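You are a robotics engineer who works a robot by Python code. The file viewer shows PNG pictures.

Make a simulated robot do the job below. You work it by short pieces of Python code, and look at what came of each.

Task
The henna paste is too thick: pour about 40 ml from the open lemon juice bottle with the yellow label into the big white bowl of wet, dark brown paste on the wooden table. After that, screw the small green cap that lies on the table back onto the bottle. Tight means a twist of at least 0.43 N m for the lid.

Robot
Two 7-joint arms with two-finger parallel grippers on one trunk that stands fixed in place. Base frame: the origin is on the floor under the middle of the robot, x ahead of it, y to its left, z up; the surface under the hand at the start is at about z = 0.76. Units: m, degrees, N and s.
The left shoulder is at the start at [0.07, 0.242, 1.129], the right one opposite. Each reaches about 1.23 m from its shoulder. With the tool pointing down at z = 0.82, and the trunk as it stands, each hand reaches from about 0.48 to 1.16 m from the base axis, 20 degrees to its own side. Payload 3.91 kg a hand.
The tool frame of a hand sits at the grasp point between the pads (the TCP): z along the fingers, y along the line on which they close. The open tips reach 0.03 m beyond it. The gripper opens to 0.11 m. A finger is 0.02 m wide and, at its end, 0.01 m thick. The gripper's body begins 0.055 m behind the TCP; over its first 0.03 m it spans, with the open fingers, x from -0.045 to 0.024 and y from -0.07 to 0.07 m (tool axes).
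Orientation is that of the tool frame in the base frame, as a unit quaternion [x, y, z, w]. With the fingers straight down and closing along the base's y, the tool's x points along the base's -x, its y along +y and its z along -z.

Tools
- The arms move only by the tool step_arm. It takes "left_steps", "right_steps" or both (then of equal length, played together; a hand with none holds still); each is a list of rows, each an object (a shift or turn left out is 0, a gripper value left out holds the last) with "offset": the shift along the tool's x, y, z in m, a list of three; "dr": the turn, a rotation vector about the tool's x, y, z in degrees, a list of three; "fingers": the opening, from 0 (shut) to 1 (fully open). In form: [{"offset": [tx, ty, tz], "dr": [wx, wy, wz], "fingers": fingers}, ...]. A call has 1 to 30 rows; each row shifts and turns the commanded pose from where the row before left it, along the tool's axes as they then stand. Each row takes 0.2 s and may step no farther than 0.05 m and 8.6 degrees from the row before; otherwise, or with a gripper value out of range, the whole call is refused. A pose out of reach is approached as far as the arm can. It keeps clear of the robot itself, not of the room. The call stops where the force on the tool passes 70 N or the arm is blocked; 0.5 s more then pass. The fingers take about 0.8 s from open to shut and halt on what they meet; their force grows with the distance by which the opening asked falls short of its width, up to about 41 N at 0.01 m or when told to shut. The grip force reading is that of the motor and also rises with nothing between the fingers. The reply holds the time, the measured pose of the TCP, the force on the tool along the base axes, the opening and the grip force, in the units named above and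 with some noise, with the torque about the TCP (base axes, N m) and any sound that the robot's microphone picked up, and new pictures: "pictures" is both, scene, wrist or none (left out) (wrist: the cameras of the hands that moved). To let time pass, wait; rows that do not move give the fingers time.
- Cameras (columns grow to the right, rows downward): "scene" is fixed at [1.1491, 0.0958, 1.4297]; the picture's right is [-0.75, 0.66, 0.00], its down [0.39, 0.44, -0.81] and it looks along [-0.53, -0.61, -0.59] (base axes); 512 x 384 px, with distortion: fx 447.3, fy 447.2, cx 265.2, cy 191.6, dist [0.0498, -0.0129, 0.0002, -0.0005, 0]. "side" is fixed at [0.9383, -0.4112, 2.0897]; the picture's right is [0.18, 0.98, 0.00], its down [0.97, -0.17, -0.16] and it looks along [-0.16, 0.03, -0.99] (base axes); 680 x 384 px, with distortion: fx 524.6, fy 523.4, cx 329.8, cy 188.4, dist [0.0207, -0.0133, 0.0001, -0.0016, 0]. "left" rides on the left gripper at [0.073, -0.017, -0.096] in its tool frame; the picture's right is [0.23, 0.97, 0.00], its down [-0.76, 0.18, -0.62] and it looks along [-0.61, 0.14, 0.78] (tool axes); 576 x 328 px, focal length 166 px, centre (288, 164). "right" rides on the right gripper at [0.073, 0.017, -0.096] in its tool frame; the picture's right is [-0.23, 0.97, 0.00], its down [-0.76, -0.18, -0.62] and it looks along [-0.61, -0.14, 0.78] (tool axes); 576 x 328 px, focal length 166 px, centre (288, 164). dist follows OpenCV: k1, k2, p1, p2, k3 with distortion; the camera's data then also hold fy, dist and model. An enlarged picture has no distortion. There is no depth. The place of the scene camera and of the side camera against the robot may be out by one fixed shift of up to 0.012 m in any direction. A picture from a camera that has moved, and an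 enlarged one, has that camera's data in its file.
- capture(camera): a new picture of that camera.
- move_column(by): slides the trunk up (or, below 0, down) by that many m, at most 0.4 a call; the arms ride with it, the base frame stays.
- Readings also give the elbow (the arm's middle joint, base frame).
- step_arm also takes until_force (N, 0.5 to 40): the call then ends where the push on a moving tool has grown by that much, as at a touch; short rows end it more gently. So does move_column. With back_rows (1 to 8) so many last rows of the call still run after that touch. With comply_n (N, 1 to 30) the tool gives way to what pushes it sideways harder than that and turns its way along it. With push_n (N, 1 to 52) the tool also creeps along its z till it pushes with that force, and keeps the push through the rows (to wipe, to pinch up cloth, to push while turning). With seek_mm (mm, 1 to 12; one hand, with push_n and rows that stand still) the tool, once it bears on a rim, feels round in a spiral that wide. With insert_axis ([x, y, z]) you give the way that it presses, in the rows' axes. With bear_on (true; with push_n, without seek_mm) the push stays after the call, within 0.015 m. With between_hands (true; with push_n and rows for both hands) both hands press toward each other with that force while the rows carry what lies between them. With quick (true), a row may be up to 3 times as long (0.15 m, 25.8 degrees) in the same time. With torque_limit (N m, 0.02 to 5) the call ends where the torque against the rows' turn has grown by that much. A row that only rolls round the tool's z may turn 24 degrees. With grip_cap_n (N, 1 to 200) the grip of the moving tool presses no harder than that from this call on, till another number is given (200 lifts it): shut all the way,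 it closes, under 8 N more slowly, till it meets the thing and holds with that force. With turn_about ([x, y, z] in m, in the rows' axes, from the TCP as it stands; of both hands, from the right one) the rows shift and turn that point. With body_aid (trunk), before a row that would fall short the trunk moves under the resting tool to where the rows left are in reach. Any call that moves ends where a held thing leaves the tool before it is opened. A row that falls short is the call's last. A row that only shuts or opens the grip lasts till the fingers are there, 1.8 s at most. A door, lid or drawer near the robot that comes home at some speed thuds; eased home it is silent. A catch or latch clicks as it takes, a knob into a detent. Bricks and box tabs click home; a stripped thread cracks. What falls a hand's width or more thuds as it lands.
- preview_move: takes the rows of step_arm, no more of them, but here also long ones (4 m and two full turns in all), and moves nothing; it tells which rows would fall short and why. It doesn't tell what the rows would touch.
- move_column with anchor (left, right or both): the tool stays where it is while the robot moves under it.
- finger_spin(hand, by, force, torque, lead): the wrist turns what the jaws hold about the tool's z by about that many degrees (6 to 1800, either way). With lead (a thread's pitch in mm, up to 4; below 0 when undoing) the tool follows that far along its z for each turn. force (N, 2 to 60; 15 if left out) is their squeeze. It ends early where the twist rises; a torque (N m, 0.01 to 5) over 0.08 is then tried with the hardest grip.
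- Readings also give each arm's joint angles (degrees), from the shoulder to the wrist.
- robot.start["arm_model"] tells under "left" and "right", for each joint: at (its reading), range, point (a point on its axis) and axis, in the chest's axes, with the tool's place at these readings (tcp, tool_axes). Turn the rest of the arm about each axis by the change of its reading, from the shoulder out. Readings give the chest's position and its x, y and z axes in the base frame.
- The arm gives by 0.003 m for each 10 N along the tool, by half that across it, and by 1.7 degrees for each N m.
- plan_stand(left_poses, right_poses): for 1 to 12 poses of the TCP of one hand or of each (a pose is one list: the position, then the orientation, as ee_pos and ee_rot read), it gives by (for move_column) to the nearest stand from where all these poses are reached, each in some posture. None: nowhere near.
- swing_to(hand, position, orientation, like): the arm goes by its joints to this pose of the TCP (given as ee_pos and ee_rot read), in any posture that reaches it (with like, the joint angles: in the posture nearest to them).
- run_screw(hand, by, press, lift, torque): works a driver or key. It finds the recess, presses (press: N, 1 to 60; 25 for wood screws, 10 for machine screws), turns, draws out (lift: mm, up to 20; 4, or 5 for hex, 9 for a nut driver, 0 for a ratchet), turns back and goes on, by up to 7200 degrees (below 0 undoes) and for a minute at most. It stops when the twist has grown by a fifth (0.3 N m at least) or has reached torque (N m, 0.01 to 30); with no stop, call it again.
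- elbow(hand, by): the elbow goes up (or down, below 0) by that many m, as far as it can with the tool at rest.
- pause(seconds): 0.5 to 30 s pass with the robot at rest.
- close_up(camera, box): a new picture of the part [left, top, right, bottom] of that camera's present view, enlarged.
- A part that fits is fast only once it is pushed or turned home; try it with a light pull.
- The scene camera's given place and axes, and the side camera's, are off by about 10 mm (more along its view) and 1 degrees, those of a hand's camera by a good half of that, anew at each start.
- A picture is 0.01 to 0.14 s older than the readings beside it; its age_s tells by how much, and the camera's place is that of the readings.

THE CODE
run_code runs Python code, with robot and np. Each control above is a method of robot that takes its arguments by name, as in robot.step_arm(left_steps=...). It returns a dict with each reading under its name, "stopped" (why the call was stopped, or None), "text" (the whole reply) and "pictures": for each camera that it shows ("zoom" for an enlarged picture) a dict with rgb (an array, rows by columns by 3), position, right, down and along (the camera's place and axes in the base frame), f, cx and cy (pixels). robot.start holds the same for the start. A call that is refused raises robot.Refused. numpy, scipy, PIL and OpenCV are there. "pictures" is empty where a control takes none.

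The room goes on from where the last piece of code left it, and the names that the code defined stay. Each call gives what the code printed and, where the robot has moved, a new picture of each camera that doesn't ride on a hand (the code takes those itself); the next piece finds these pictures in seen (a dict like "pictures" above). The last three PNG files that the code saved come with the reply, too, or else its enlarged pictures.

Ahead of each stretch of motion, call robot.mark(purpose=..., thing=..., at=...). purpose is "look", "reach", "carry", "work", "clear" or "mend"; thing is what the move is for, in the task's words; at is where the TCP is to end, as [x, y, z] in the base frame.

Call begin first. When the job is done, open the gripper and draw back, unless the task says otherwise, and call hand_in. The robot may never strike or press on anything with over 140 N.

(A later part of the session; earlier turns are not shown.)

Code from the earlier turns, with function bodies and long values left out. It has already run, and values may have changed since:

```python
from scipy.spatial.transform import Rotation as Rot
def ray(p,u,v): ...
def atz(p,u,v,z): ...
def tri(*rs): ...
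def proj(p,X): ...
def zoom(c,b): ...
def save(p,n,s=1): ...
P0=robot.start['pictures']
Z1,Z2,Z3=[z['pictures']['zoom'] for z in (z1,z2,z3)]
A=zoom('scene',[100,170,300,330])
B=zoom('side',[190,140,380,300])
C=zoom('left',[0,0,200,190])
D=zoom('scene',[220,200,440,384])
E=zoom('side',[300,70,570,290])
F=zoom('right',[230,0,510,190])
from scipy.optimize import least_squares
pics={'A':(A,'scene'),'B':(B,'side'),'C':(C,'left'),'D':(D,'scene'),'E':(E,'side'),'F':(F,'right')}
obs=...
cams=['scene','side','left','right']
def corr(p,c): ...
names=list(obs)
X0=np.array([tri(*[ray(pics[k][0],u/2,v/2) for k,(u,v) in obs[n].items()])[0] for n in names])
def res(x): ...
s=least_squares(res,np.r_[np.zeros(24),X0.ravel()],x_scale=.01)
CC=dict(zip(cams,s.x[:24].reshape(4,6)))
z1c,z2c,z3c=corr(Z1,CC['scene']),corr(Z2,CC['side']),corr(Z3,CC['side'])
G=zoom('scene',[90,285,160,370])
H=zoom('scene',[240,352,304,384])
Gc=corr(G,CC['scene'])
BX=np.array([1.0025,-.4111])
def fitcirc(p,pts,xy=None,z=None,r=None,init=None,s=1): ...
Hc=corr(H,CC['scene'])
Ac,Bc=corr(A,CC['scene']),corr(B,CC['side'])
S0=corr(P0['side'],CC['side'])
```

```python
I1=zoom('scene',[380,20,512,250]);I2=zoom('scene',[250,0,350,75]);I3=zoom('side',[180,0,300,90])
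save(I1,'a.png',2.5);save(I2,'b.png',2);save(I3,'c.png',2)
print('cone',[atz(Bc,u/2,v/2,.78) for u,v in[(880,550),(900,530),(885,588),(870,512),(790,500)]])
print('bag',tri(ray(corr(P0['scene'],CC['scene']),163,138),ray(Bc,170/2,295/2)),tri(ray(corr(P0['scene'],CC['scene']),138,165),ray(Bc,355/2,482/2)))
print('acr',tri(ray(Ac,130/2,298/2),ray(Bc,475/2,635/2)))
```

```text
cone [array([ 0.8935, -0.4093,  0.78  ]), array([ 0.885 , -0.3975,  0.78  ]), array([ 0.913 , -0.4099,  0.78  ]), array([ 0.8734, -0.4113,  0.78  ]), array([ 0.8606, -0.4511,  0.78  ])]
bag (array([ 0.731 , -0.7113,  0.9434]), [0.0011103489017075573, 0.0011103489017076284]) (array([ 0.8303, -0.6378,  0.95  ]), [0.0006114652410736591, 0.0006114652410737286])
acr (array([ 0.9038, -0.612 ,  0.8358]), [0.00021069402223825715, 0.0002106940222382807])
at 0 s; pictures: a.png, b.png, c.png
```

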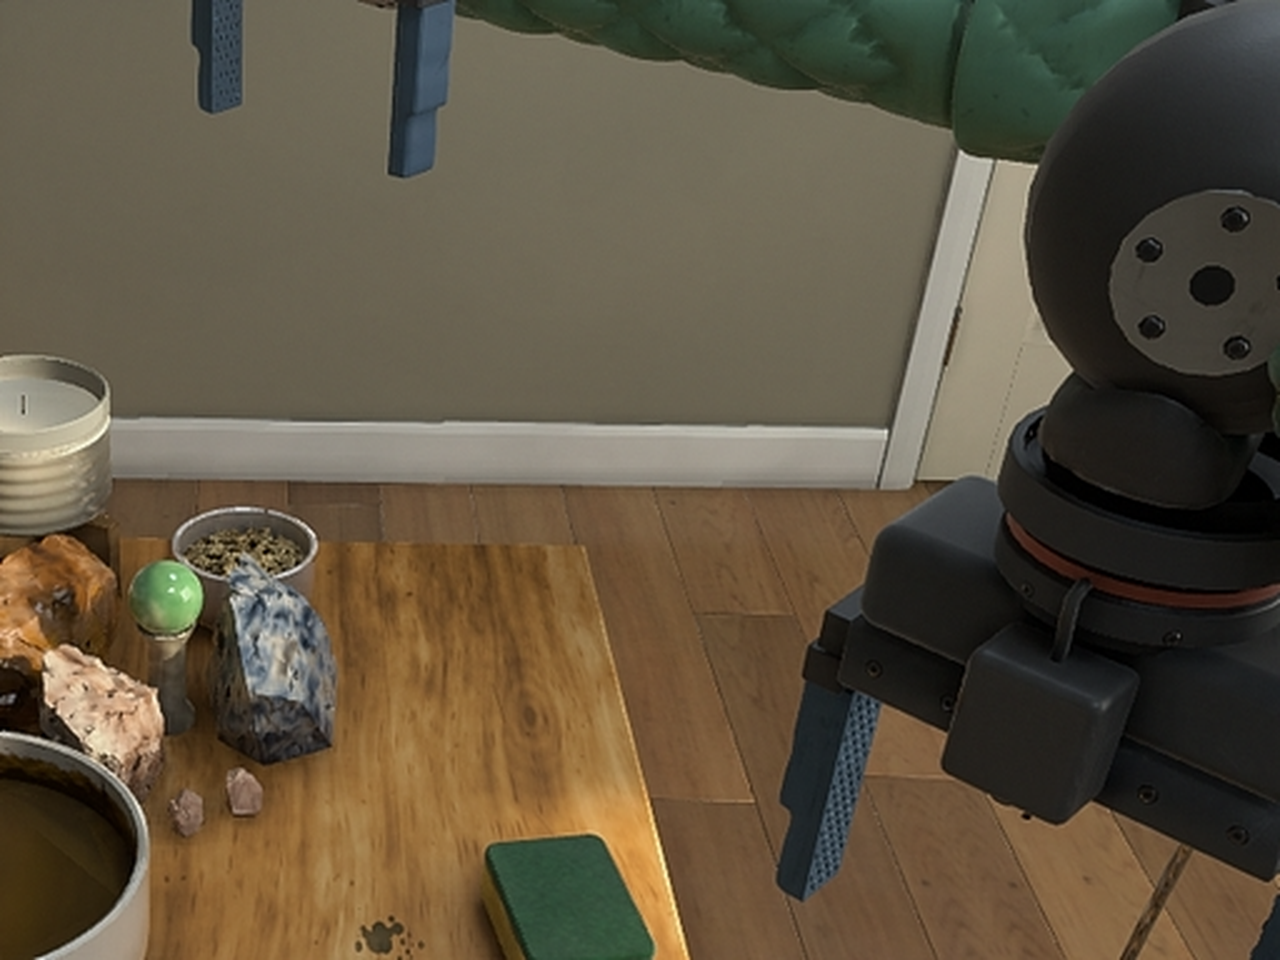

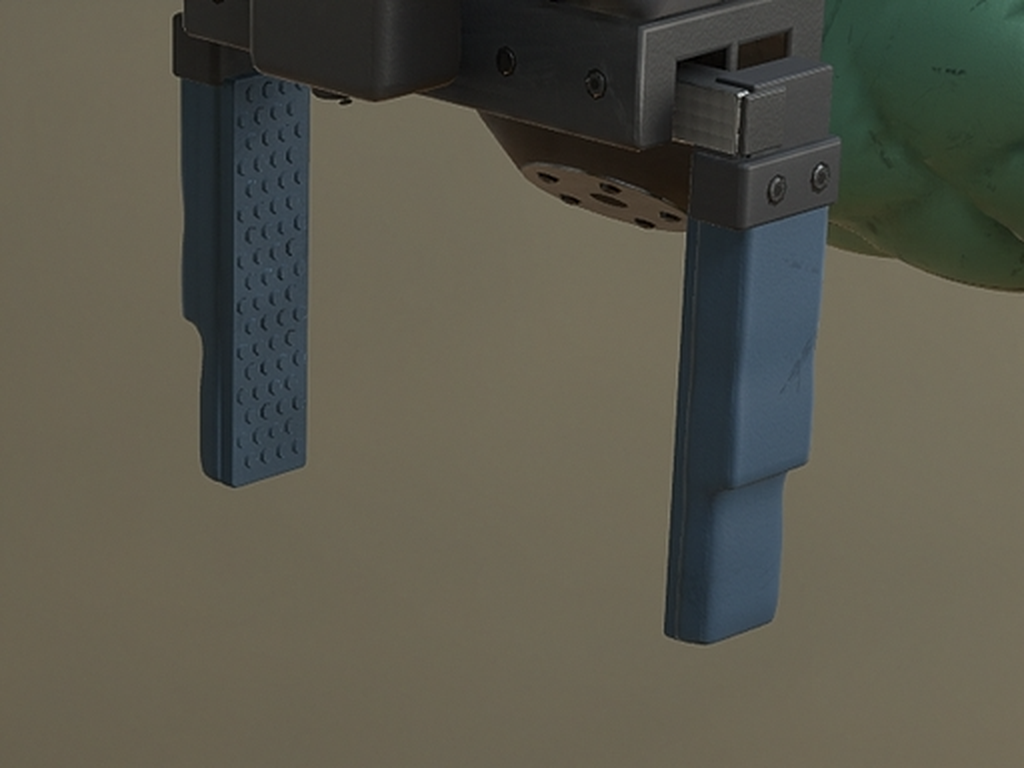

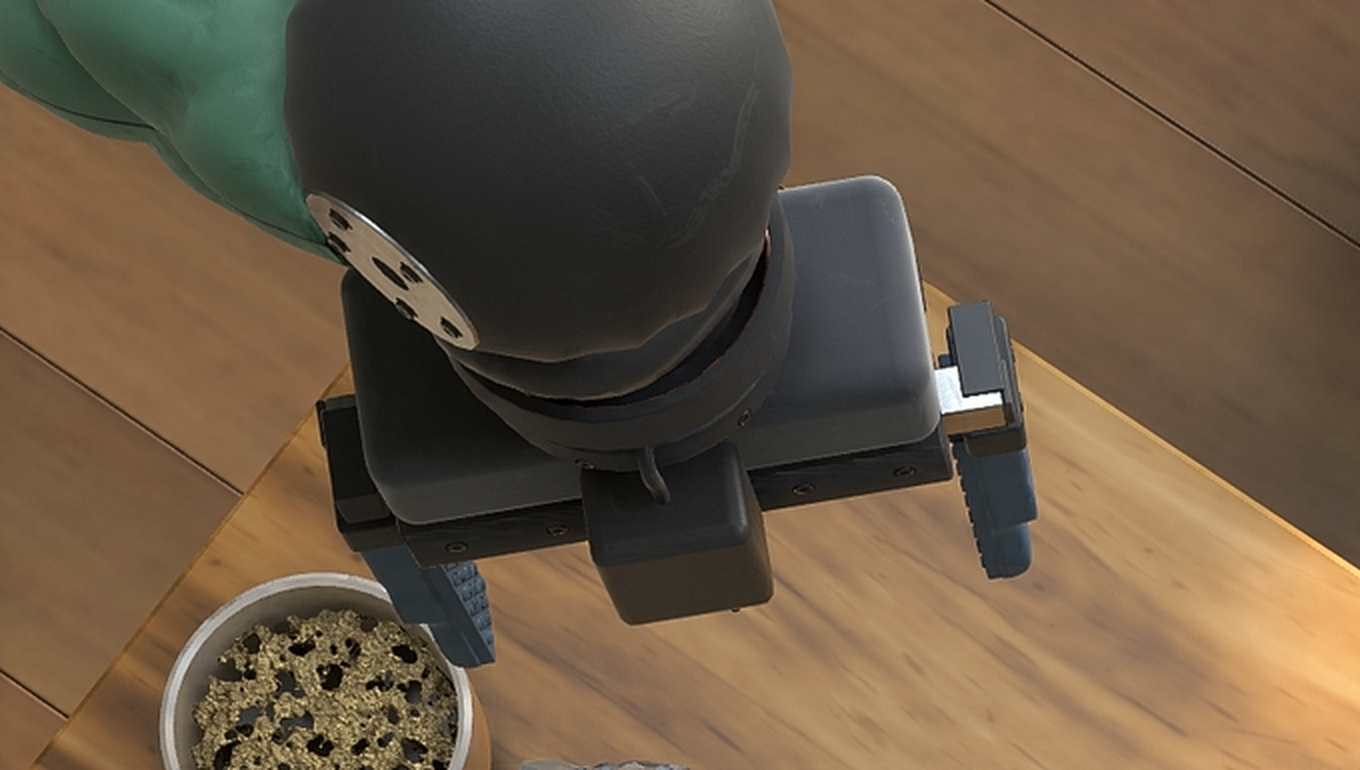

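```python
st=robot.start
def pose(r,h): return np.array(r[h+'_ee_pos']),Rot.from_quat(r[h+'_ee_rot'])
def tp(r,h,v):
    p,R=pose(r,h);return p+R.apply(v)
anch=[(I2,'scene',2,'right',(-.01,-.055,.03),(232,487)),(I2,'scene',2,'right',(.01,-.055,.03),(306,466)),(I2,'scene',2,'right',(-.01,.055,.03),(665,636)),
(I1,'scene',2.5,'left',(-.01,-.055,.03),(806,901)),(I1,'scene',2.5,'left',(.01,-.055,.03),(840,872)),
(I3,'side',2,'right',(-.01,-.055,.03),(494,661)),(I3,'side',2,'right',(-.01,.055,.03),(988,578))]
for p,c,s_,h,v,uv in anch: print(c,h,uv,proj(corr(p,CC[c]),tp(st,h,v))*s_)
J1=zoom('left',[140,80,440,240]);J2=zoom('right',[136,80,436,240])
save(J1,'a.png',2.5);save(J2,'b.png',2.5)
for J,h in((J1,'left'),(J2,'right')):
    for v in[(-.01,-.055,.03),(.01,-.055,.03),(-.01,.055,.03),(.01,.055,.03)]:
        print(h,v,proj(J,tp(st,h,v))*2.5,proj(corr(J,CC[h]),tp(st,h,v))*2.5)
```

```text
scene right (232, 487) [225.4335 466.6173]
scene right (306, 466) [301.7189 444.2801]
scene right (665, 636) [646.214  613.5671]
scene left (806, 901) [782.9644 902.6503]
scene left (840, 872) [821.8688 872.2214]
side right (494, 661) [486.5314 662.8893]
side right (988, 578) [978.9397 587.094 ]
left (-0.01, -0.055, 0.03) [398.1562 310.8996] [367.8005 316.77  ]
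left (0.01, -0.055, 0.03) [396.7143 207.1258] [363.4252 207.3149]
left (-0.01, 0.055, 0.03) [967.3678 420.4467] [967.7655 430.2758]
left (0.01, 0.055, 0.03) [1013.4608  336.8864] [1016.536   343.5356]
right (-0.01, -0.055, 0.03) [467.5828 423.4598] [482.6719 394.8844]
right (0.01, -0.055, 0.03) [421.3703 340.3052] [439.3161 313.6075]
right (-0.01, 0.055, 0.03) [1033.4985  314.0796] [1025.2759  287.6557]
right (0.01, 0.055, 0.03) [1034.0685  211.0779] [1025.3016  187.5819]
at 0 s; pictures: a.png, b.png
```

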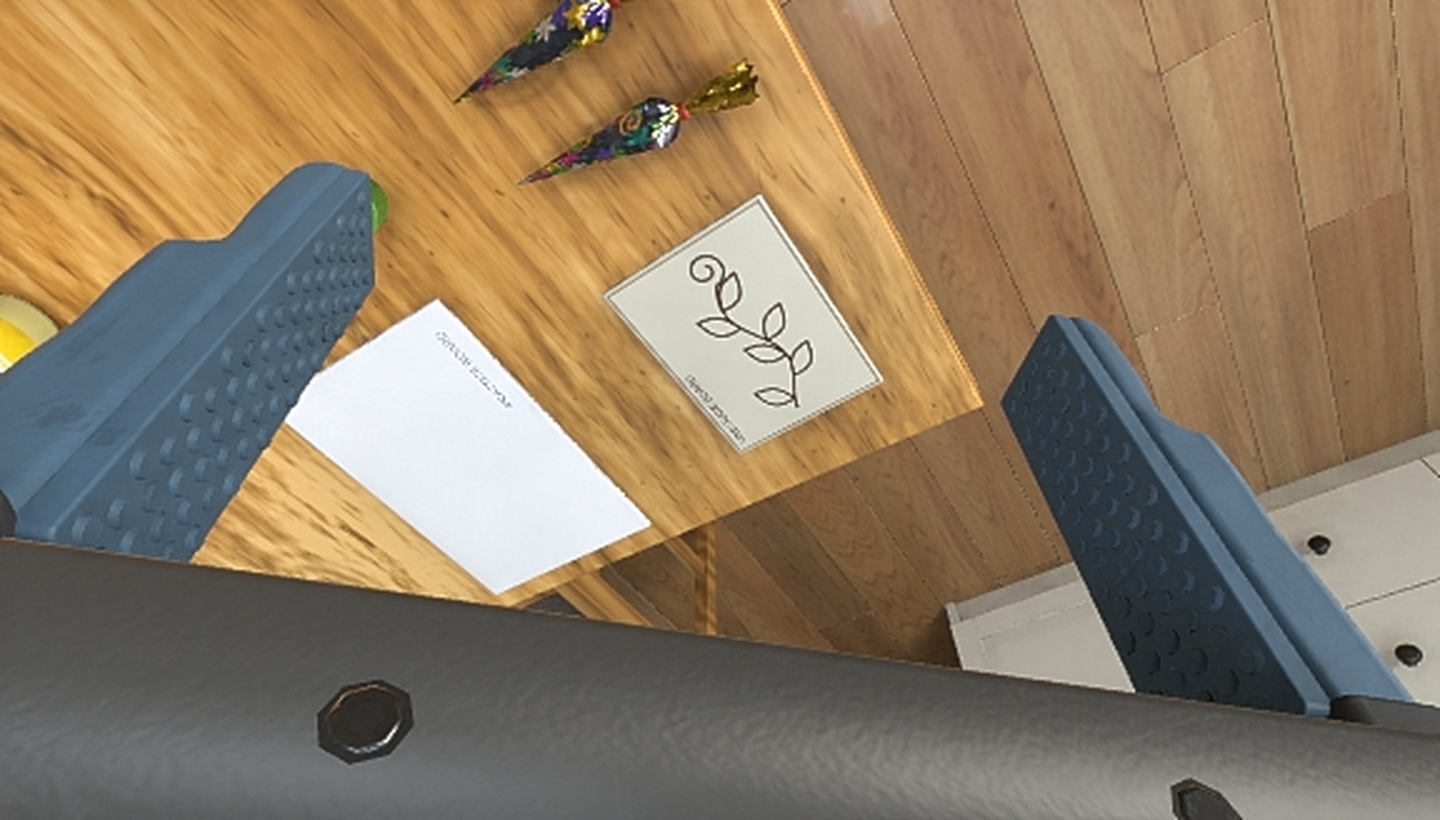

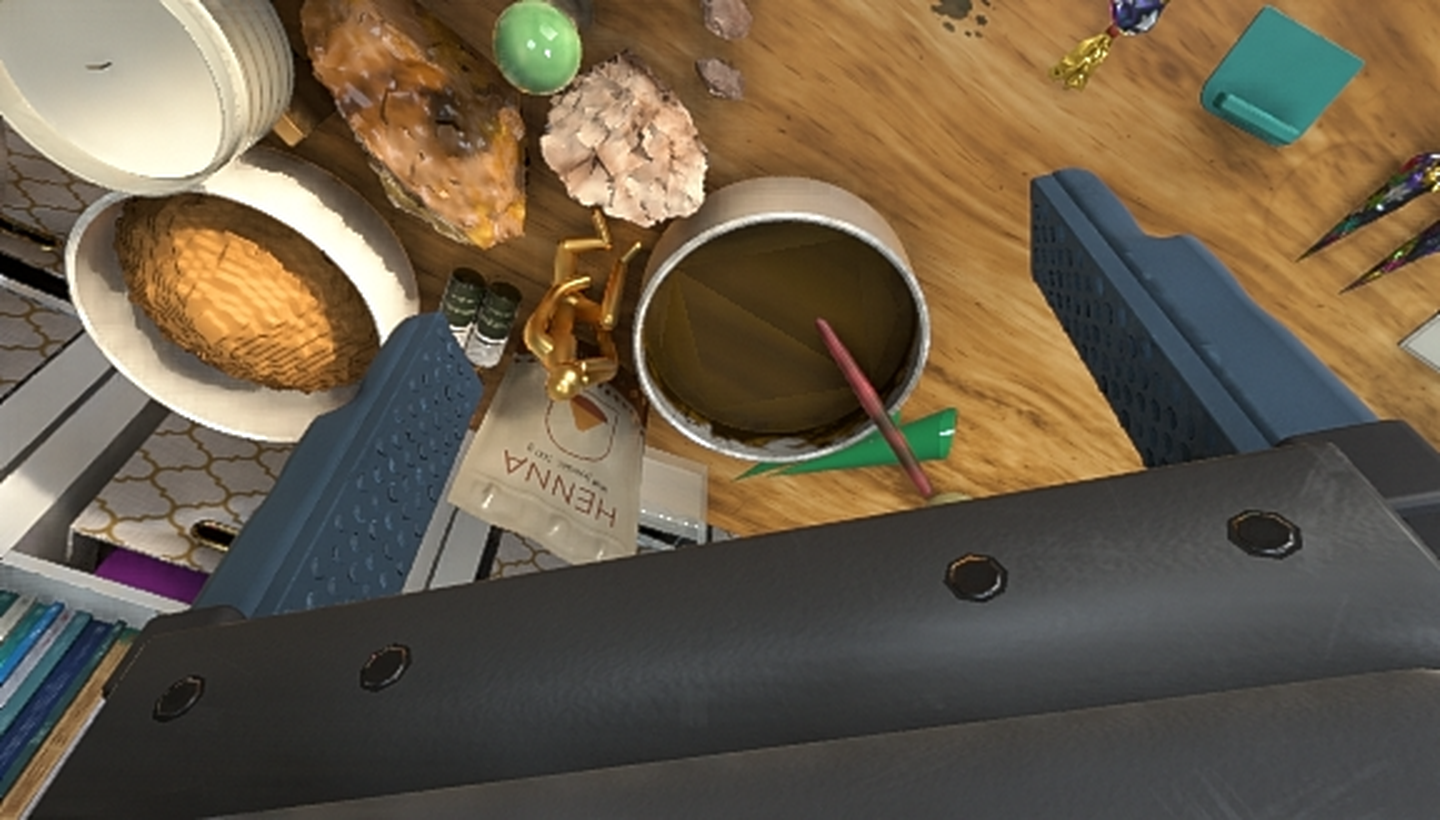

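```python
anch+=[(J1,'left',2.5,'left',(-.01,-.055,.03),(375,287)),(J1,'left',2.5,'left',(.01,-.055,.03),(371,174)),(J1,'left',2.5,'left',(-.01,.055,.03),(1000,403)),(J1,'left',2.5,'left',(.01,.055,.03),(1051,313)),
(J2,'right',2.5,'right',(-.01,-.055,.03),(485,388)),(J2,'right',2.5,'right',(.01,-.055,.03),(441,310)),(J2,'right',2.5,'right',(-.01,.055,.03),(1030,277)),(J2,'right',2.5,'right',(.01,.055,.03),(1031,178))]
ANC=[(p,c,s_,tp(st,h,v),uv) for p,c,s_,h,v,uv in anch]
def res2(x):
    cc=dict(zip(cams,x[:24].reshape(4,6)));r=list(res(x))
    for p,c,s_,X,uv in ANC:
        d=np.linalg.norm(X-p['position'])
        r+=list((proj(corr(p,cc[c]),X)-np.array(uv)/s_)*d/p['f']/(.0008 if c in('scene','side') else .0005))
    return np.array(r)
s2=least_squares(res2,s.x,x_scale=.01)
CC=dict(zip(cams,s2.x[:24].reshape(4,6)))
print(s2.cost,s2.fun[-30:])
for c in cams: print(c,CC[c][:3],np.degrees(CC[c][3:]))
LM=dict(zip(names,s2.x[24:].reshape(-1,3)))
for n in names: print(n,LM[n])
z1c,z2c,z3c=corr(Z1,CC['scene']),corr(Z2,CC['side']),corr(Z3,CC['side'])
Gc=corr(G,CC['scene']);Ac,Bc=corr(A,CC['scene']),corr(B,CC['side'])
t=tri(ray(z1c,202,96),ray(z2c,333,200));print(t);BX=t[0][:2]
print('mouth',fitcirc(Gc,[(412,100),(425,58),(470,18),(535,3),(590,17),(612,50),(500,153),(450,145)],xy=BX,init=[0,0,.9,.014],s=2.5))
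print('liq',fitcirc(Gc,[(423,460),(445,385),(500,322),(570,282),(650,266),(730,280),(785,330),(797,385),(775,450),(720,510),(650,549),(570,565),(490,550),(440,510)],xy=BX,init=[0,0,.83,.027],s=2.5))
print('bot',fitcirc(Gc,[(545,842),(590,877),(665,892),(750,875),(830,825),(875,765),(889,710)],xy=BX,init=[0,0,.76,.027],s=2.5))
print('bowl',fitcirc(Ac,[(331,280),(380,185),(480,134),(580,120),(700,140),(789,245),(740,345),(650,395),(550,413),(400,375)],z=.832,init=[.75,-.5,0,.1],s=2),fitcirc(Bc,[(423,305),(617,112),(809,300),(617,497),(480,168),(753,168)],z=.832,init=[.75,-.5,0,.1],s=2))
```

```text
29.45494432013032 [ 0.6269  0.125   0.9008 -0.2813 -1.3901 -1.091  -0.7358  0.246   0.6487
 -0.3395  0.4056 -0.3564 -0.6425  0.2987  0.8831  0.4327  0.3671 -0.914
 -0.8532  0.9452 -0.272  -0.2746  0.3692  0.8862  0.2587 -0.5222  0.0267
  0.2318 -0.5814 -0.6552]
scene [-0.0102  0.0004  0.0129] [0.6558 0.6286 0.8219]
side [-0.0074  0.0021  0.0002] [-0.2661  0.1018 -0.2385]
left [-0.0002  0.0019  0.0123] [-0.1674 -0.4991  0.3283]
right [-0.0004  0.0053 -0.0061] [-0.7323 -0.4601  0.4406]
cone1 [ 0.9213 -0.5987  0.7634]
cone2 [ 0.9229 -0.5664  0.7648]
sp0 [ 0.7519 -0.4964  0.8059]
sp1 [ 0.87   -0.4449  0.8632]
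stain [ 0.5865 -0.3875  0.7633]
f0 [ 0.5615 -0.2197  0.7641]
sc1 [ 0.6316 -0.2114  0.7641]
sc2 [ 0.6789 -0.1497  0.7641]
f1 [ 0.8119 -0.1627  0.7618]
f2 [ 0.8464 -0.1268  0.7625]
c1 [ 0.8232 -0.0006  0.7656]
c2 [0.9232 0.1071 0.7656]
c3 [1.0021 0.0345 0.7656]
c4 [ 0.9022 -0.074   0.7657]
b1 [ 0.9267 -0.1685  0.7645]
cap [ 0.8747 -0.2122  0.7789]
(array([ 1.0055, -0.4181,  0.8881]), [0.0003985950274814223, 0.00039859502748135293])
mouth (array([ 1.0055, -0.4181,  0.9065,  0.0131]), 0.00025456940688213856)
liq (array([ 1.0055, -0.4181,  0.8376,  0.0257]), 0.00018630648652354217)
bot (array([ 1.0055, -0.4181,  0.7631,  0.0266]), 0.000284484153016921)
bowl (array([ 0.7499, -0.5274,  0.832 ,  0.0982]), 0.0009262264769876897) (array([ 0.7531, -0.5254,  0.832 ,  0.0973]), 0.00039748022078012093)
at 0 s; pictures: none, as the robot has not moved
```

```python
from scipy.interpolate import CubicSpline, PchipInterpolator
from scipy.spatial.transform import Slerp, RotationSpline
def Rdown(xaz):
    a=np.radians(xaz);x=np.array([np.cos(a),np.sin(a),0]);z=np.array([0,0,-1.]);return Rot.from_matrix(np.c_[x,np.cross(z,x),z])
def hv(az): return np.array([np.cos(np.radians(az)),np.sin(np.radians(az)),0])
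ZU=np.array([0,0,1.])
def Rside(az,pitch,roll=0):
    h=hv(az);c,s_=np.cos(np.radians(pitch)),np.sin(np.radians(pitch))
    z=c*h-s_*ZU;x=s_*h+c*ZU
    return Rot.from_rotvec(h*np.radians(roll))*Rot.from_matrix(np.c_[x,np.cross(z,x),z])
def ease(n,a=.25):
    t=(np.arange(n)+.5)/n;v=np.clip(np.minimum(t,1-t)/a,0,1);v=np.sin(v*np.pi/2);return np.cumsum(v)/v.sum()
def path(wps,n,a=.25,w=.004):
    P=np.array([x[0] for x in wps],float);Rs=Rot.concatenate([x[1] for x in wps])
    d=[max(np.linalg.norm(P[i+1]-P[i]),w*np.degrees((Rs[i].inv()*Rs[i+1]).magnitude()),1e-5) for i in range(len(P)-1)]
    u=np.r_[0,np.cumsum(d)];u/=u[-1];t=np.clip(ease(n,a),0,1)
    return list(zip(PchipInterpolator(u,P)(t),(RotationSpline(u,Rs) if len(P)>2 else Slerp(u,Rs))(t)))
def rows(p0,ps,fing=None):
    p,R=p0;out=[]
    for i,(q,S) in enumerate(ps):
        r={'offset':R.inv().apply(q-p).tolist(),'dr':(R.inv()*S).as_rotvec(degrees=True).tolist()}
        if fing is not None: r['fingers']=float(fing[0]+(fing[1]-fing[0])*(i+1)/len(ps))
        out.append(r);p,R=q,S
    return out
def mx(rs): return len(rs),round(max(np.linalg.norm(r['offset']) for r in rs),4),round(max(np.linalg.norm(r['dr']) for r in rs),2)
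def PL(p,R): return list(map(float,p))+R.as_quat().tolist()
CAP=LM['cap'].copy()
gl=(np.r_[BX,.826],Rside(-55,15))
print(robot.plan_stand(left_poses=[PL(*gl),PL([.78,-.43,.9],Rside(-30,15,80))],right_poses=[PL([*CAP[:2],.795],Rdown(145)),PL([*BX,.92],Rdown(145)),PL([*BX,.92],Rdown(-100)),PL([.99,-.55,1.05],Rdown(145))])['text'])
cur=st
p0=pose(cur,'right')
rr=rows(p0,path([p0,([.80,-.28,.97],Rdown(153)),([*CAP[:2],.85],Rdown(145))],18),fing=(1,.55))
print(mx(rr));print(robot.preview_move(right_steps=rr)['text'])
p0=pose(cur,'left')
pre=(gl[0]-.09*hv(-55)+.024*ZU,gl[1])
lr=rows(p0,path([p0,pre],22))
print(mx(lr));print(robot.preview_move(left_steps=lr+rows(pre,path([pre,gl],5)))['text'])
```

```text
by: None
(18, np.float64(0.039), np.float64(2.69))
every row is in reach
(22, np.float64(0.0246), np.float64(7.6))
every row is in reach
at 0 s; pictures: scene, side
```

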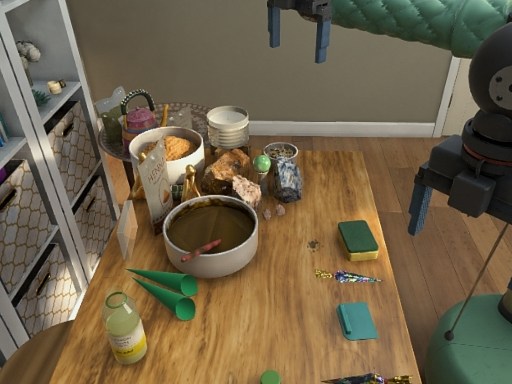

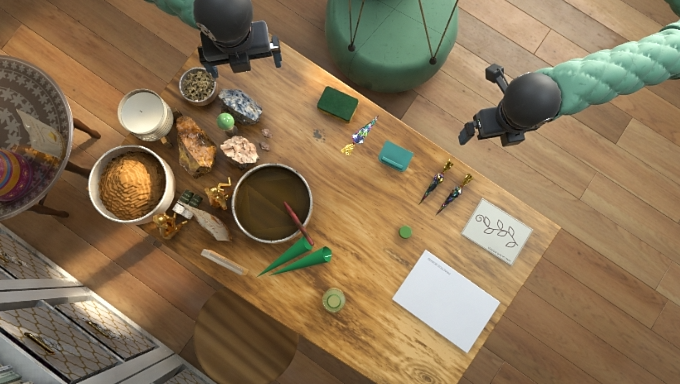

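```python
for nm,q in[('grasp',gl),('pour',([.78,-.43,.9],Rside(-30,15,80)))]:
    print(nm,robot.plan_stand(left_poses=[PL(*q)])['text'])
for nm,q in[('cap',([*CAP[:2],.795],Rdown(145))),('top',([*BX,.92],Rdown(145))),('top2',([*BX,.92],Rdown(-100))),('wait',([.99,-.55,1.05],Rdown(145))),('wait2',([.96,-.52,1.05],Rdown(145)))]:
    print(nm,robot.plan_stand(right_poses=[PL(*q)])['text'])
p0=pose(cur,'right')
W=[(np.r_[CAP[:2],.795],Rdown(145)),(np.array([.99,-.55,1.05]),Rdown(145)),(np.r_[BX,.92],Rdown(145)),(np.r_[BX,.92],Rdown(55)),(np.r_[BX,.92],Rdown(-35)),(np.r_[BX,.92],Rdown(-125)),(np.r_[BX,.92],Rdown(-155))]
print(robot.preview_move(right_steps=rows(p0,W))['text'])
p0=pose(cur,'left')
W=[pre,gl,(np.array([.88,-.35,.93]),Rside(-45,15,10)),(np.array([.78,-.43,.9]),Rside(-30,15,80)),(np.array([.78,-.43,.9]),Rside(-30,15,100))]
print(robot.preview_move(left_steps=rows(p0,W))['text'])
```

```text
grasp by: -0.2
pour by: -0.1
cap by: 0.0
top by: 0.0
top2 by: 0.0
wait by: 0.0
wait2 by: 0.0
every row is in reach
every row is in reach
at 0 s; pictures: scene, side
```

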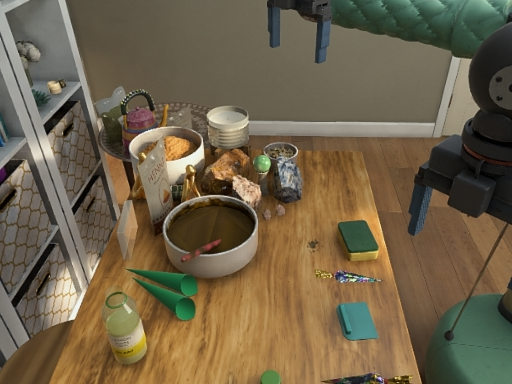

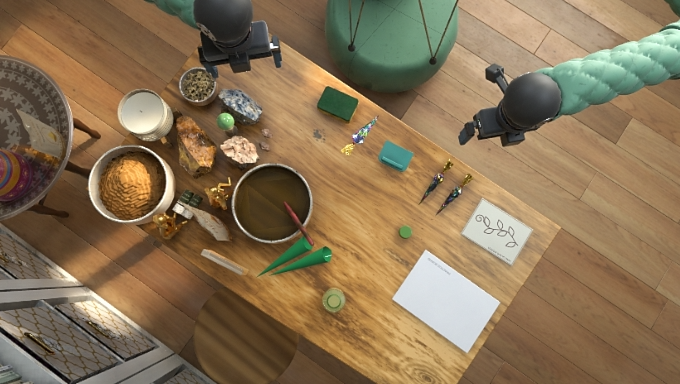

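```python
AM=robot.start['arm_model']
def fk(h,q,r=st):
    m=AM[h];R=np.eye(3);t=np.zeros(3);pts=[]
    for i in range(7):
        pt=np.array(m['point'][i]);pts.append(R@pt+t)
        Ri=Rot.from_rotvec(np.array(m['axis'][i])*np.radians(q[i]-m['at'][i])).as_matrix()
        t=t+R@(pt-Ri@pt);R=R@Ri
    Cx=np.array(r['chest axes']).T;c=np.array(r['chest position'])
    return c+Cx@(R@m['tcp']+t),Rot.from_matrix(Cx@R@np.array(m['tool_axes']).T),[c+Cx@p for p in pts]
def ik(h,p,R,q0,r=st):
    rg=np.array(AM[h]['range'])
    def f(q):
        a,b,_=fk(h,q,r);return np.r_[(a-p)*1000,(b.inv()*R).as_rotvec(degrees=True)*3,(q-q0)*.02]
    o=least_squares(f,np.clip(q0,rg[:,0]+.1,rg[:,1]-.1),bounds=(rg[:,0],rg[:,1]));return o.x,np.abs(o.fun[:6]).max()
print(fk('left',st['left_joint angles'])[0],fk('right',st['right_joint angles'])[0])
q=np.array(st['left_joint angles']);last=pose(st,'left')
for w in W:
    for p,R in path([last,w],8): q,e=ik('left',p,R,q)
    last=w;print(q.round(),round(e,2),fk('left',q)[2][3],fk('left',q)[2][5])
q=np.array(st['right_joint angles']);last=pose(st,'right')
for w in [(np.r_[CAP[:2],.795],Rdown(145)),(np.array([.99,-.55,1.05]),Rdown(145)),(np.r_[BX,.92],Rdown(145))]:
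    for p,R in path([last,w],8): q,e=ik('right',p,R,q)
    last=w;print(q.round(),round(e,2),fk('right',q)[2][3],fk('right',q)[2][5])
for az,pt in[(-55,15),(-50,15),(-50,20),(-45,20),(-55,20)]:
    print(az,pt,robot.plan_stand(left_poses=[PL(gl[0],Rside(az,pt))])['text'])
```

```text
[ 0.7201 -0.0432  1.0971] [ 0.5249 -0.5015  1.1754]
[  52.   -6.  -50.   64. -132.   29.  -14.] 0.01 [0.5047 0.1599 0.8147] [ 0.8486 -0.194   0.8992]
[  59.  -17.  -50.   38. -111.   21.  -36.] 0.0 [0.5211 0.059  0.8897] [ 0.9002 -0.2677  0.8752]
[  54.   -2.  -58.   82. -164.   42.   20.] 5.14 [0.5198 0.1954 0.8289] [ 0.749  -0.2225  0.9817]
[ 104.  -23. -131.   80. -163.   75.   52.] 0.0 [0.5491 0.006  1.2235] [ 0.5968 -0.3801  0.9085]
[ 103.  -23. -131.   80. -164.   78.   32.] 9.53 [0.5502 0.0059 1.2177] [ 0.5955 -0.3813  0.9037]
[  69.   37.  -73.   85. -107.   92. -100.] 0.0 [ 0.497  -0.5406  0.9764] [ 0.8746 -0.2122  0.985 ]
[  88.   41.  -70.   50. -104.  104. -138.] 0.0 [ 0.5021 -0.5706  1.1299] [ 0.99 -0.55  1.24]
[  80.   37.  -71.   57. -104.   97. -127.] 0.0 [ 0.5214 -0.536   1.0616] [ 1.0055 -0.4181  1.11  ]
-55 15 by: -0.2
-50 15 by: -0.2
-50 20 by: -0.2
-45 20 by: -0.2
-55 20 by: -0.2
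at 0 s; pictures: scene, side
```

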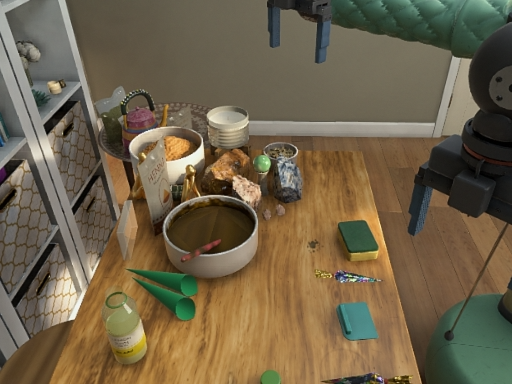

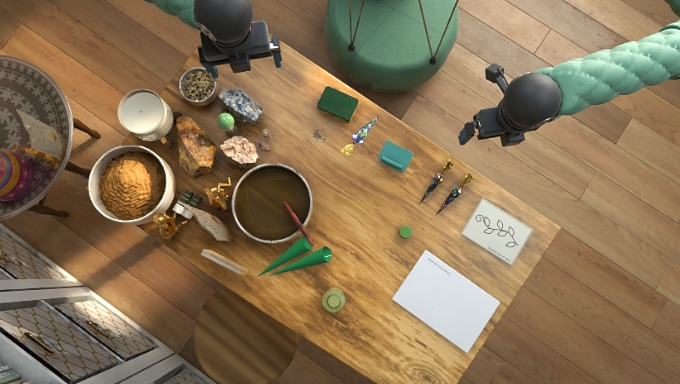

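```python
def fk(h,q,r=st):
    m=AM[h];R=np.eye(3);t=np.zeros(3);pts=[]
    for i in range(7):
        pt=np.array(m['point'][i]);pts.append(R@pt+t)
        Ri=Rot.from_rotvec(np.array(m['axis'][i])*np.radians(q[i]-m['at'][i])).as_matrix()
        t=t+R@(pt-Ri@pt);R=R@Ri
    Cx=np.array(r['chest axes']);c=np.array(r['chest position'])
    return c+Cx@(R@m['tcp']+t),Rot.from_matrix(Cx@R@np.array(m['tool_axes']).T),[c+Cx@p for p in pts]
for h in('left','right'):
    a,b,_=fk(h,st[h+'_joint angles']);print(a,b.as_quat(),_[3])
def fk(h,q,r=st):
    m=AM[h];R=np.eye(3);t=np.zeros(3);pts=[]
    for i in range(7):
        pt=np.array(m['point'][i]);pts.append(R@pt+t)
        Ri=Rot.from_rotvec(np.array(m['axis'][i])*np.radians(q[i]-m['at'][i])).as_matrix()
        t=t+R@(pt-Ri@pt);R=R@Ri
    Cx=np.array(r['chest axes']);c=np.array(r['chest position'])
    return c+Cx@(R@m['tcp']+t),Rot.from_matrix(Cx@R@np.array(m['tool_axes']).T),[c+Cx@p for p in pts]
def ike(h,p,R,q0,ez):
    rg=np.array(AM[h]['range'])
    def f(q):
        a,b,pts=fk(h,q);return np.r_[(a-p)*1000,(b.inv()*R).as_rotvec(degrees=True)*3,(pts[3][2]-ez)*30]
    o=least_squares(f,q0);return o.x,np.abs(o.fun[:6]).max()
for az in(-30,-45,-55):
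    for ez in(.9,1.0,1.1):
        p=np.array([.735,-.495,.905])+.08*hv(az+90)
        q,e=ike('left',p,Rside(az,15,80),np.array([80,-10,-80,70,-150,50,0.]),ez);print('pour',az,ez,q.round(),round(e,2))
for az in(-50,-55,-60):
    for ez in(.9,1.0,1.1):
        q,e=ike('left',gl[0],Rside(az,15),np.array([70,-17,-70,38,-111,21,-36.]),ez);print('grasp',az,ez,q.round(),round(e,2))
```

```text
[ 0.7205 -0.0437  1.1093] [-0.0004  0.9999 -0.0049  0.0121] [0.5843 0.4163 1.1463]
[ 0.5238 -0.5013  1.1878] [ 0.0001  0.9999 -0.005   0.0122] [ 0.169  -0.7748  1.1495]
pour -30 0.9 [  63.   -9.  -87.   81. -203.   74.    5.] 0.0
pour -30 1.0 [  76.   -9. -100.   81. -191.   78.   18.] 0.0
pour -30 1.1 [  87.  -13. -113.   81. -180.   79.   32.] 0.0
pour -45 0.9 [  63.   -6.  -85.   82. -201.   55.    4.] 0.0
pour -45 1.0 [  76.   -6.  -99.   82. -194.   60.   19.] 0.0
pour -45 1.1 [  87.   -9. -113.   82. -187.   62.   33.] 0.0
pour -55 0.9 [  63.   -4.  -84.   80. -199.   43.    2.] 0.0
pour -55 1.0 [  76.   -5.  -99.   80. -197.   47.   20.] 0.0
pour -55 1.1 [  87.   -8. -113.   80. -194.   50.   37.] 0.0
grasp -50 0.9 [  61.  -14.  -61.   41. -127.   15.   -8.] 0.0
grasp -50 1.0 [  75.  -12. -100.   41.    8.   -4. -100.] 0.0
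grasp -50 1.1 [  89.  -19. -139.   41. -233.   15.  184.] 0.0
grasp -55 0.9 [  60.  -15.  -57.   39. -107.   18.  -33.] 0.0
grasp -55 1.0 [  75.  -12. -100.   39.  -21.    3.  -73.] 0.0
grasp -55 1.1 [  89.  -20. -144.   39.  105.   17. -152.] 0.0
grasp -60 0.9 [ 60. -17. -50.  36. -97.  24. -51.] 0.0
grasp -60 1.0 [  75.  -13. -100.   36.   -9.   10.  -87.] 0.0
grasp -60 1.1 [  89.  -22. -152.   36.   94.   23. -135.] 0.0
at 0 s; pictures: none, as the robot has not moved
```

```python
def fk(h,q,r=st):
    m=AM[h];R=np.eye(3);t=np.zeros(3);pts=[]
    for i in range(7):
        pt=np.array(m['point'][i]);pts.append(R@pt+t)
        Ri=Rot.from_rotvec(np.array(m['axis'][i])*np.radians(q[i]-m['at'][i])).as_matrix()
        t=t+R@(pt-Ri@pt);R=R@Ri
    Cx=np.array(r['chest axes']).T;c=np.array(r['chest position'])
    return c+Cx@(R@m['tcp']+t),Rot.from_matrix(Cx@R@np.array(m['tool_axes']).T),[c+Cx@p for p in pts]
robot.mark(purpose='reach',thing='small green cap',at=[float(CAP[0]),float(CAP[1]),.795])
cur=robot.step_arm(right_steps=rr,pictures='wrist');print(cur['text'])
CMD={'right':(np.r_[CAP[:2],.85],Rdown(145)),'left':pose(st,'left')}
R1=cur['pictures']['right'];r1=cur
K1=zoom('right',[200,70,400,200]);save(K1,'a.png',2);save(R1,'b.png',2)
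print(proj(corr(K1,CC['right']),CAP)*2)
K2=zoom('scene',[200,240,380,384]);save(K2,'c.png',2)
```

```text
time_s: 4.9
left_ee_pos: [0.7288, -0.0482, 1.0903]
left_ee_rot: [-0.001, 1.0, 0.001, -0.001]
left_wrist_force: [0.0, 0.4, -0.5]
left_moment: [0.03, 0.03, -0.01]
left_opening: 0.1099
left_grasp_force: 0.1
left_joint angles: [90.2, 22.2, -72.8, 100.3, -87.2, 106.9, -101.5]
left_elbow: [0.5844, 0.4128, 1.1421]
right_ee_pos: [0.8739, -0.2108, 0.8524]
right_ee_rot: [0.301, 0.954, -0.001, -0.004]
right_wrist_force: [0.1, 0.1, 0.3]
right_moment: [-0.01, 0.03, -0.03]
right_opening: 0.06
right_grasp_force: 0.0
right_joint angles: [74.7, 38.8, -75.4, 88.5, -102.3, 94.3, -97.3]
right_elbow: [0.5009, -0.5515, 1.0226]
right joints allow a turn about the tool's z of: [280.0, -70.0]
trunk travel left (down, up): [-0.574, 0.366]
chest position: [0.0124, -0.0025, 1.1277]
chest axes: [[0.9999, 0.0, -0.0112], [0.0, 1.0, 0.0016], [0.0112, -0.0016, 0.9999]]
[519.8356 237.6846]
at 5 s; pictures: scene, side, a.png, b.png, c.png
```

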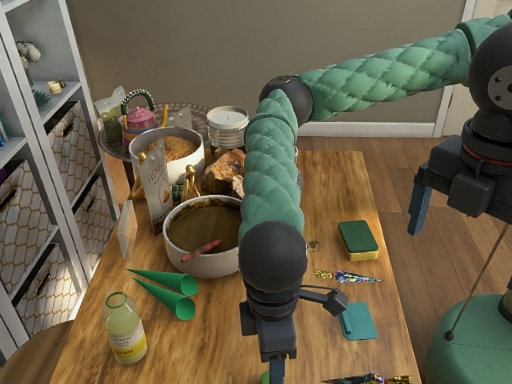

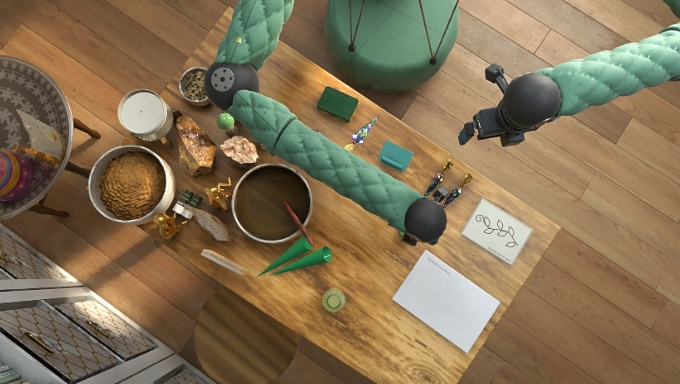

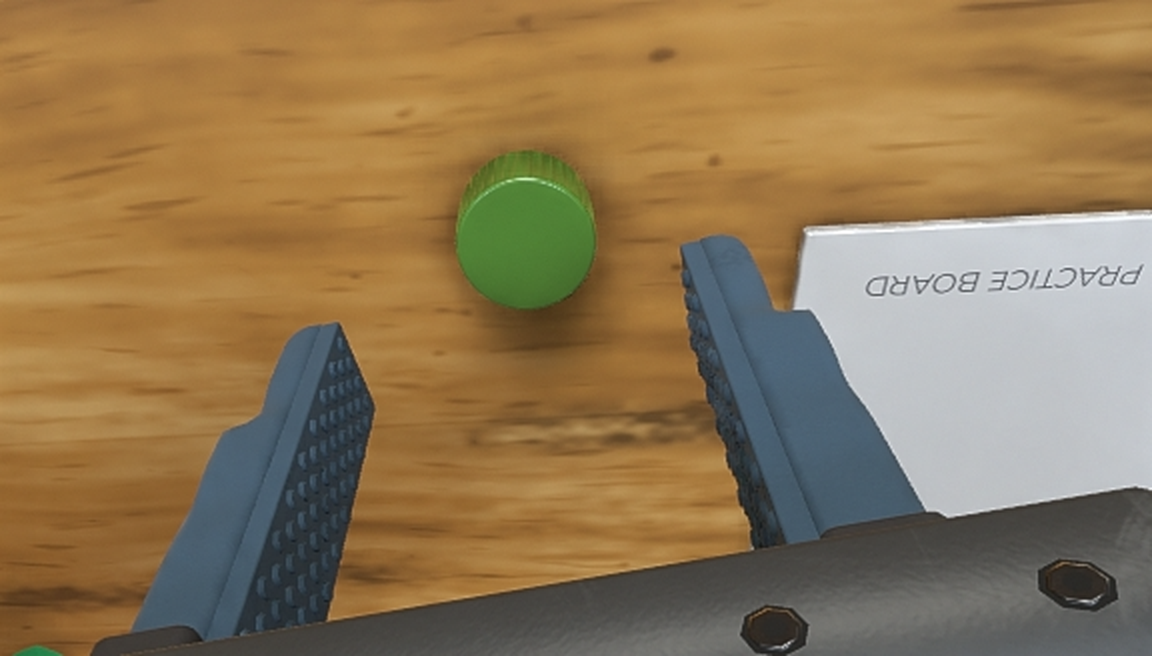

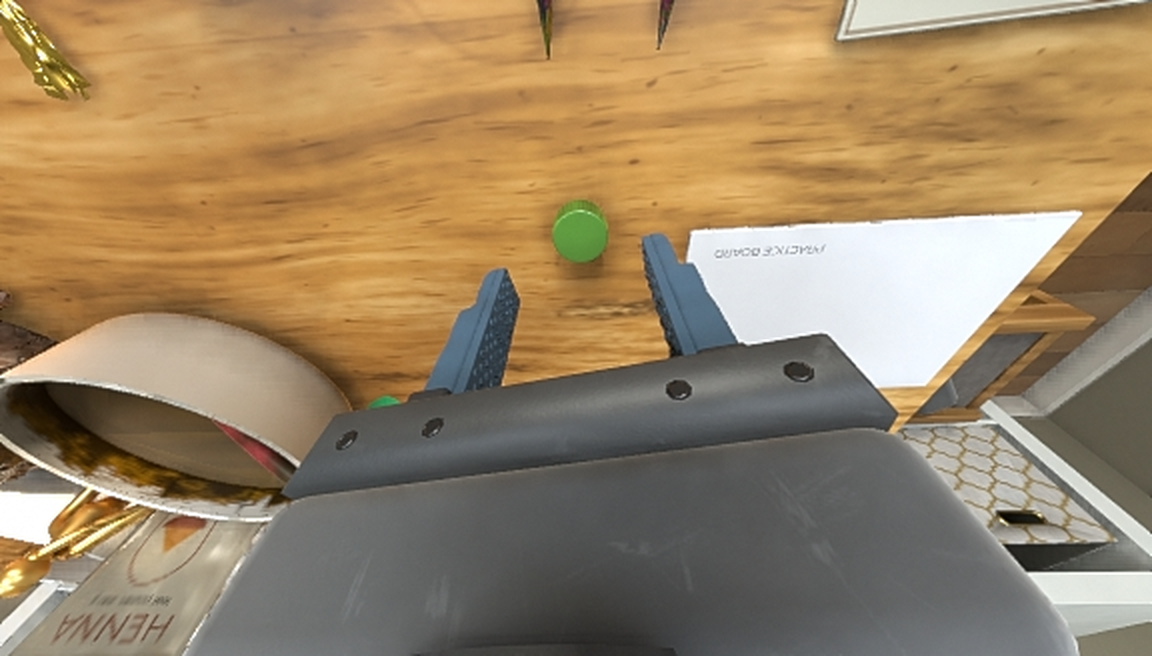

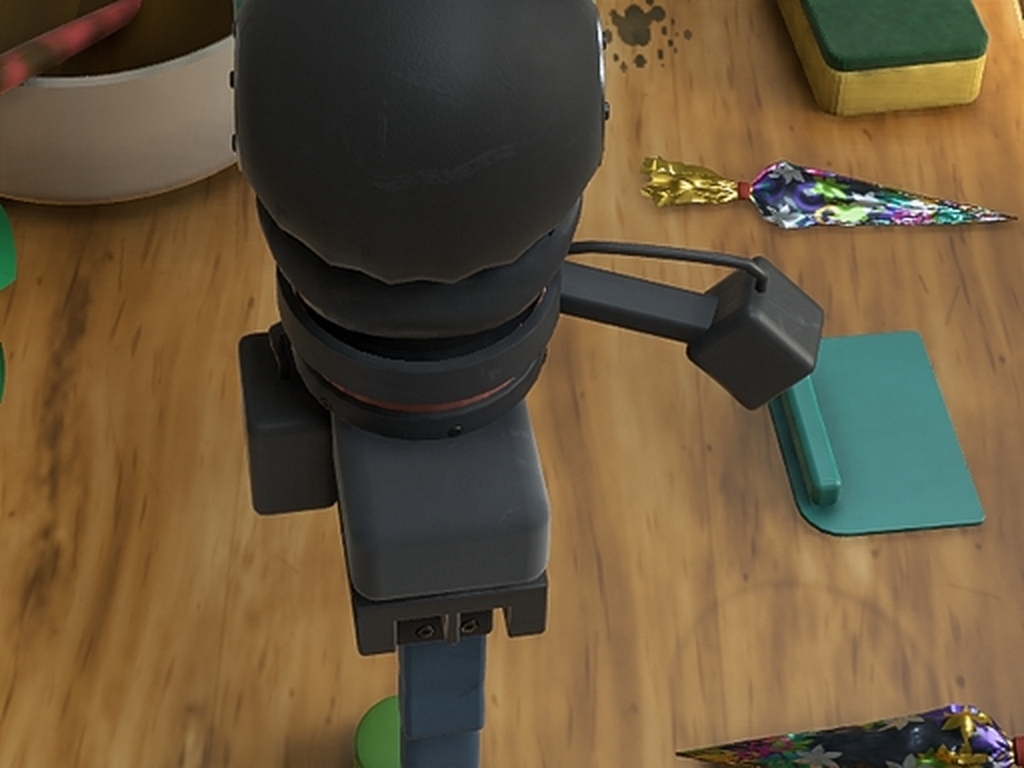

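```python
pics['R1']=(R1,'right');pics['K1']=(K1,'right')
obs['f1']['R1']=(548,59);obs['f2']['R1']=(659,50);obs['c4']['R1']=(836,41);obs['b1']['K1']=(805,229);obs['cap']['K1']=(526,242)
for v,uv in[((.01,-.03,.03),(338,323)),((-.01,-.03,.03),(376,407)),((.01,.03,.03),(681,247))]:
    ANC.append((K1,'right',2,tp(r1,'right',v),uv));print(uv,proj(corr(K1,CC['right']),tp(r1,'right',v))*2)
s3=least_squares(res2,s2.x,x_scale=.01)
CC=dict(zip(cams,s3.x[:24].reshape(4,6)))
print(s3.cost,s3.fun[-36:])
for c in cams: print(c,CC[c][:3],np.degrees(CC[c][3:]))
LM=dict(zip(names,s3.x[24:].reshape(-1,3)))
for n in names: print(n,LM[n])
Kc=corr(K1,CC['right'])
for z in(.774,.777,.78):
    t=fitcirc(Kc,[(456,241),(596,241),(526,309),(526,176),(476,289),(576,289),(478,194),(574,194)],z=z,init=[.87,-.2,0,.015],s=2);print(t)
    print(' bottom',fitcirc(Kc,[(526,150),(490,160),(562,160)],xy=t[0][:2],r=t[0][3],init=[0,0,.76,0],s=2))
z1c,z2c=corr(Z1,CC['scene']),corr(Z2,CC['side'])
print(tri(ray(z1c,202,96),ray(z2c,333,200)))
print(K1['position'],R1['position'],tp(r1,'right',(.073,.017,-.096)))
```

```text
(338, 323) [342.3739 314.883 ]
(376, 407) [380.3022 405.454 ]
(681, 247) [681.648  238.8092]
46.08415873473474 [ 0.713   0.1392  0.8985 -0.4118 -1.377  -1.1097 -0.5127 -0.139   0.749
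 -0.785   1.0096 -0.0565 -0.994   0.1155  0.7233  0.4996  0.0817 -0.871
 -0.4734  0.9243  0.1607 -0.3314  0.5893  1.6066  0.4672  0.4488 -0.8529
  1.0603 -1.6218  0.3312  1.3347 -1.8901  1.4608  0.1662 -0.6479 -1.7691]
scene [-0.0113 -0.0028  0.0094] [0.4042 0.6158 1.0557]
side [-0.0031  0.0034 -0.0048] [-0.2887 -0.1378 -0.0412]
left [0.     0.0015 0.0125] [-0.3225 -0.6109  0.3385]
right [ 0.0007  0.0048 -0.0068] [-0.7961 -0.7587  0.4449]
cone1 [ 0.9231 -0.6023  0.7615]
cone2 [ 0.9248 -0.5697  0.7631]
sp0 [ 0.7528 -0.4987  0.8041]
sp1 [ 0.8716 -0.4471  0.8622]
stain [ 0.5869 -0.3886  0.7604]
f0 [ 0.5622 -0.2198  0.7611]
sc1 [ 0.6326 -0.2117  0.761 ]
sc2 [ 0.68  -0.15   0.761]
f1 [ 0.8138 -0.1636  0.7589]
f2 [ 0.8495 -0.128   0.7589]
c1 [ 0.8259 -0.0004  0.7617]
c2 [0.9269 0.1075 0.7616]
c3 [1.0061 0.0344 0.7616]
c4 [ 0.9056 -0.0752  0.7617]
b1 [ 0.9293 -0.1704  0.7615]
cap [ 0.8769 -0.2129  0.7761]
(array([ 0.8781, -0.2139,  0.774 ,  0.016 ]), 1.9389499679678575e-05)
 bottom (array([ 0.8781, -0.2139,  0.7567,  0.016 ]), 5.685552051432357e-05)
(array([ 0.8772, -0.213 ,  0.777 ,  0.0157]), 1.90690227934507e-05)
 bottom (array([ 0.8772, -0.213 ,  0.76  ,  0.0157]), 5.591576892139457e-05)
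(array([ 0.8764, -0.212 ,  0.78  ,  0.0155]), 1.87485459047709e-05)
 bottom (array([ 0.8764, -0.212 ,  0.7633,  0.0155]), 5.497607378223773e-05)
(array([ 1.008 , -0.4201,  0.8885]), [0.00037470036846081476, 0.00037470036846135756])
[ 0.8249 -0.1547  0.9472] [ 0.8249 -0.1547  0.9472] [ 0.8247 -0.155   0.9488]
at 5 s; pictures: none, as the robot has not moved
```

```python
def brief(r,hs=('left','right')):
    print('t',r['time_s'],'stopped',r['stopped'])
    for h in hs: print(h,r[h+'_ee_pos'],r[h+'_ee_rot'],'F',r[h+'_wrist_force'],'M',r[h+'_moment'],'open',r[h+'_opening'],r[h+'_grasp_force'],'\n  q',r[h+'_joint angles'],'elb',r[h+'_elbow'])
CAP=np.array([.877,-.213,.777])
p0=pose(cur,'right')
rs=rows(p0,path([p0,([.877,-.213,.794],Rdown(145))],6),fing=(.55,.42))
cur=robot.step_arm(right_steps=rs);brief(cur,['right']);r2=cur
K3=zoom('right',[230,100,350,180]);save(K3,'a.png',2)
Kc=corr(K3,CC['right']);print(proj(Kc,CAP)*2)
o=cur['right_opening']/2
for v in[(.01,-o,.03),(-.01,-o,.03),(.01,o,.03),(0,0,.017)]: print(v,proj(Kc,tp(cur,'right',v))*2)
```

```text
t 7.3 stopped None
right [0.8765, -0.215, 0.7911] [0.299, 0.954, 0.0, 0.004] F [0.1, 1.2, 0.6] M [0.04, 0.01, -0.01] open 0.0459 0.1 
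  q [71.6, 38.5, -76.9, 86.9, -105.3, 90.0, -98.4] elb [0.494, -0.551, 0.9991]
[571.7136 345.6905]
(0.01, -0.02295, 0.03) [331.6032 245.7333]
(-0.01, -0.02295, 0.03) [389.8516 393.3969]
(0.01, 0.02295, 0.03) [746.4182 150.1857]
(0, 0, 0.017) [555.9004 341.3083]
at 7 s; pictures: scene, side, a.png
```

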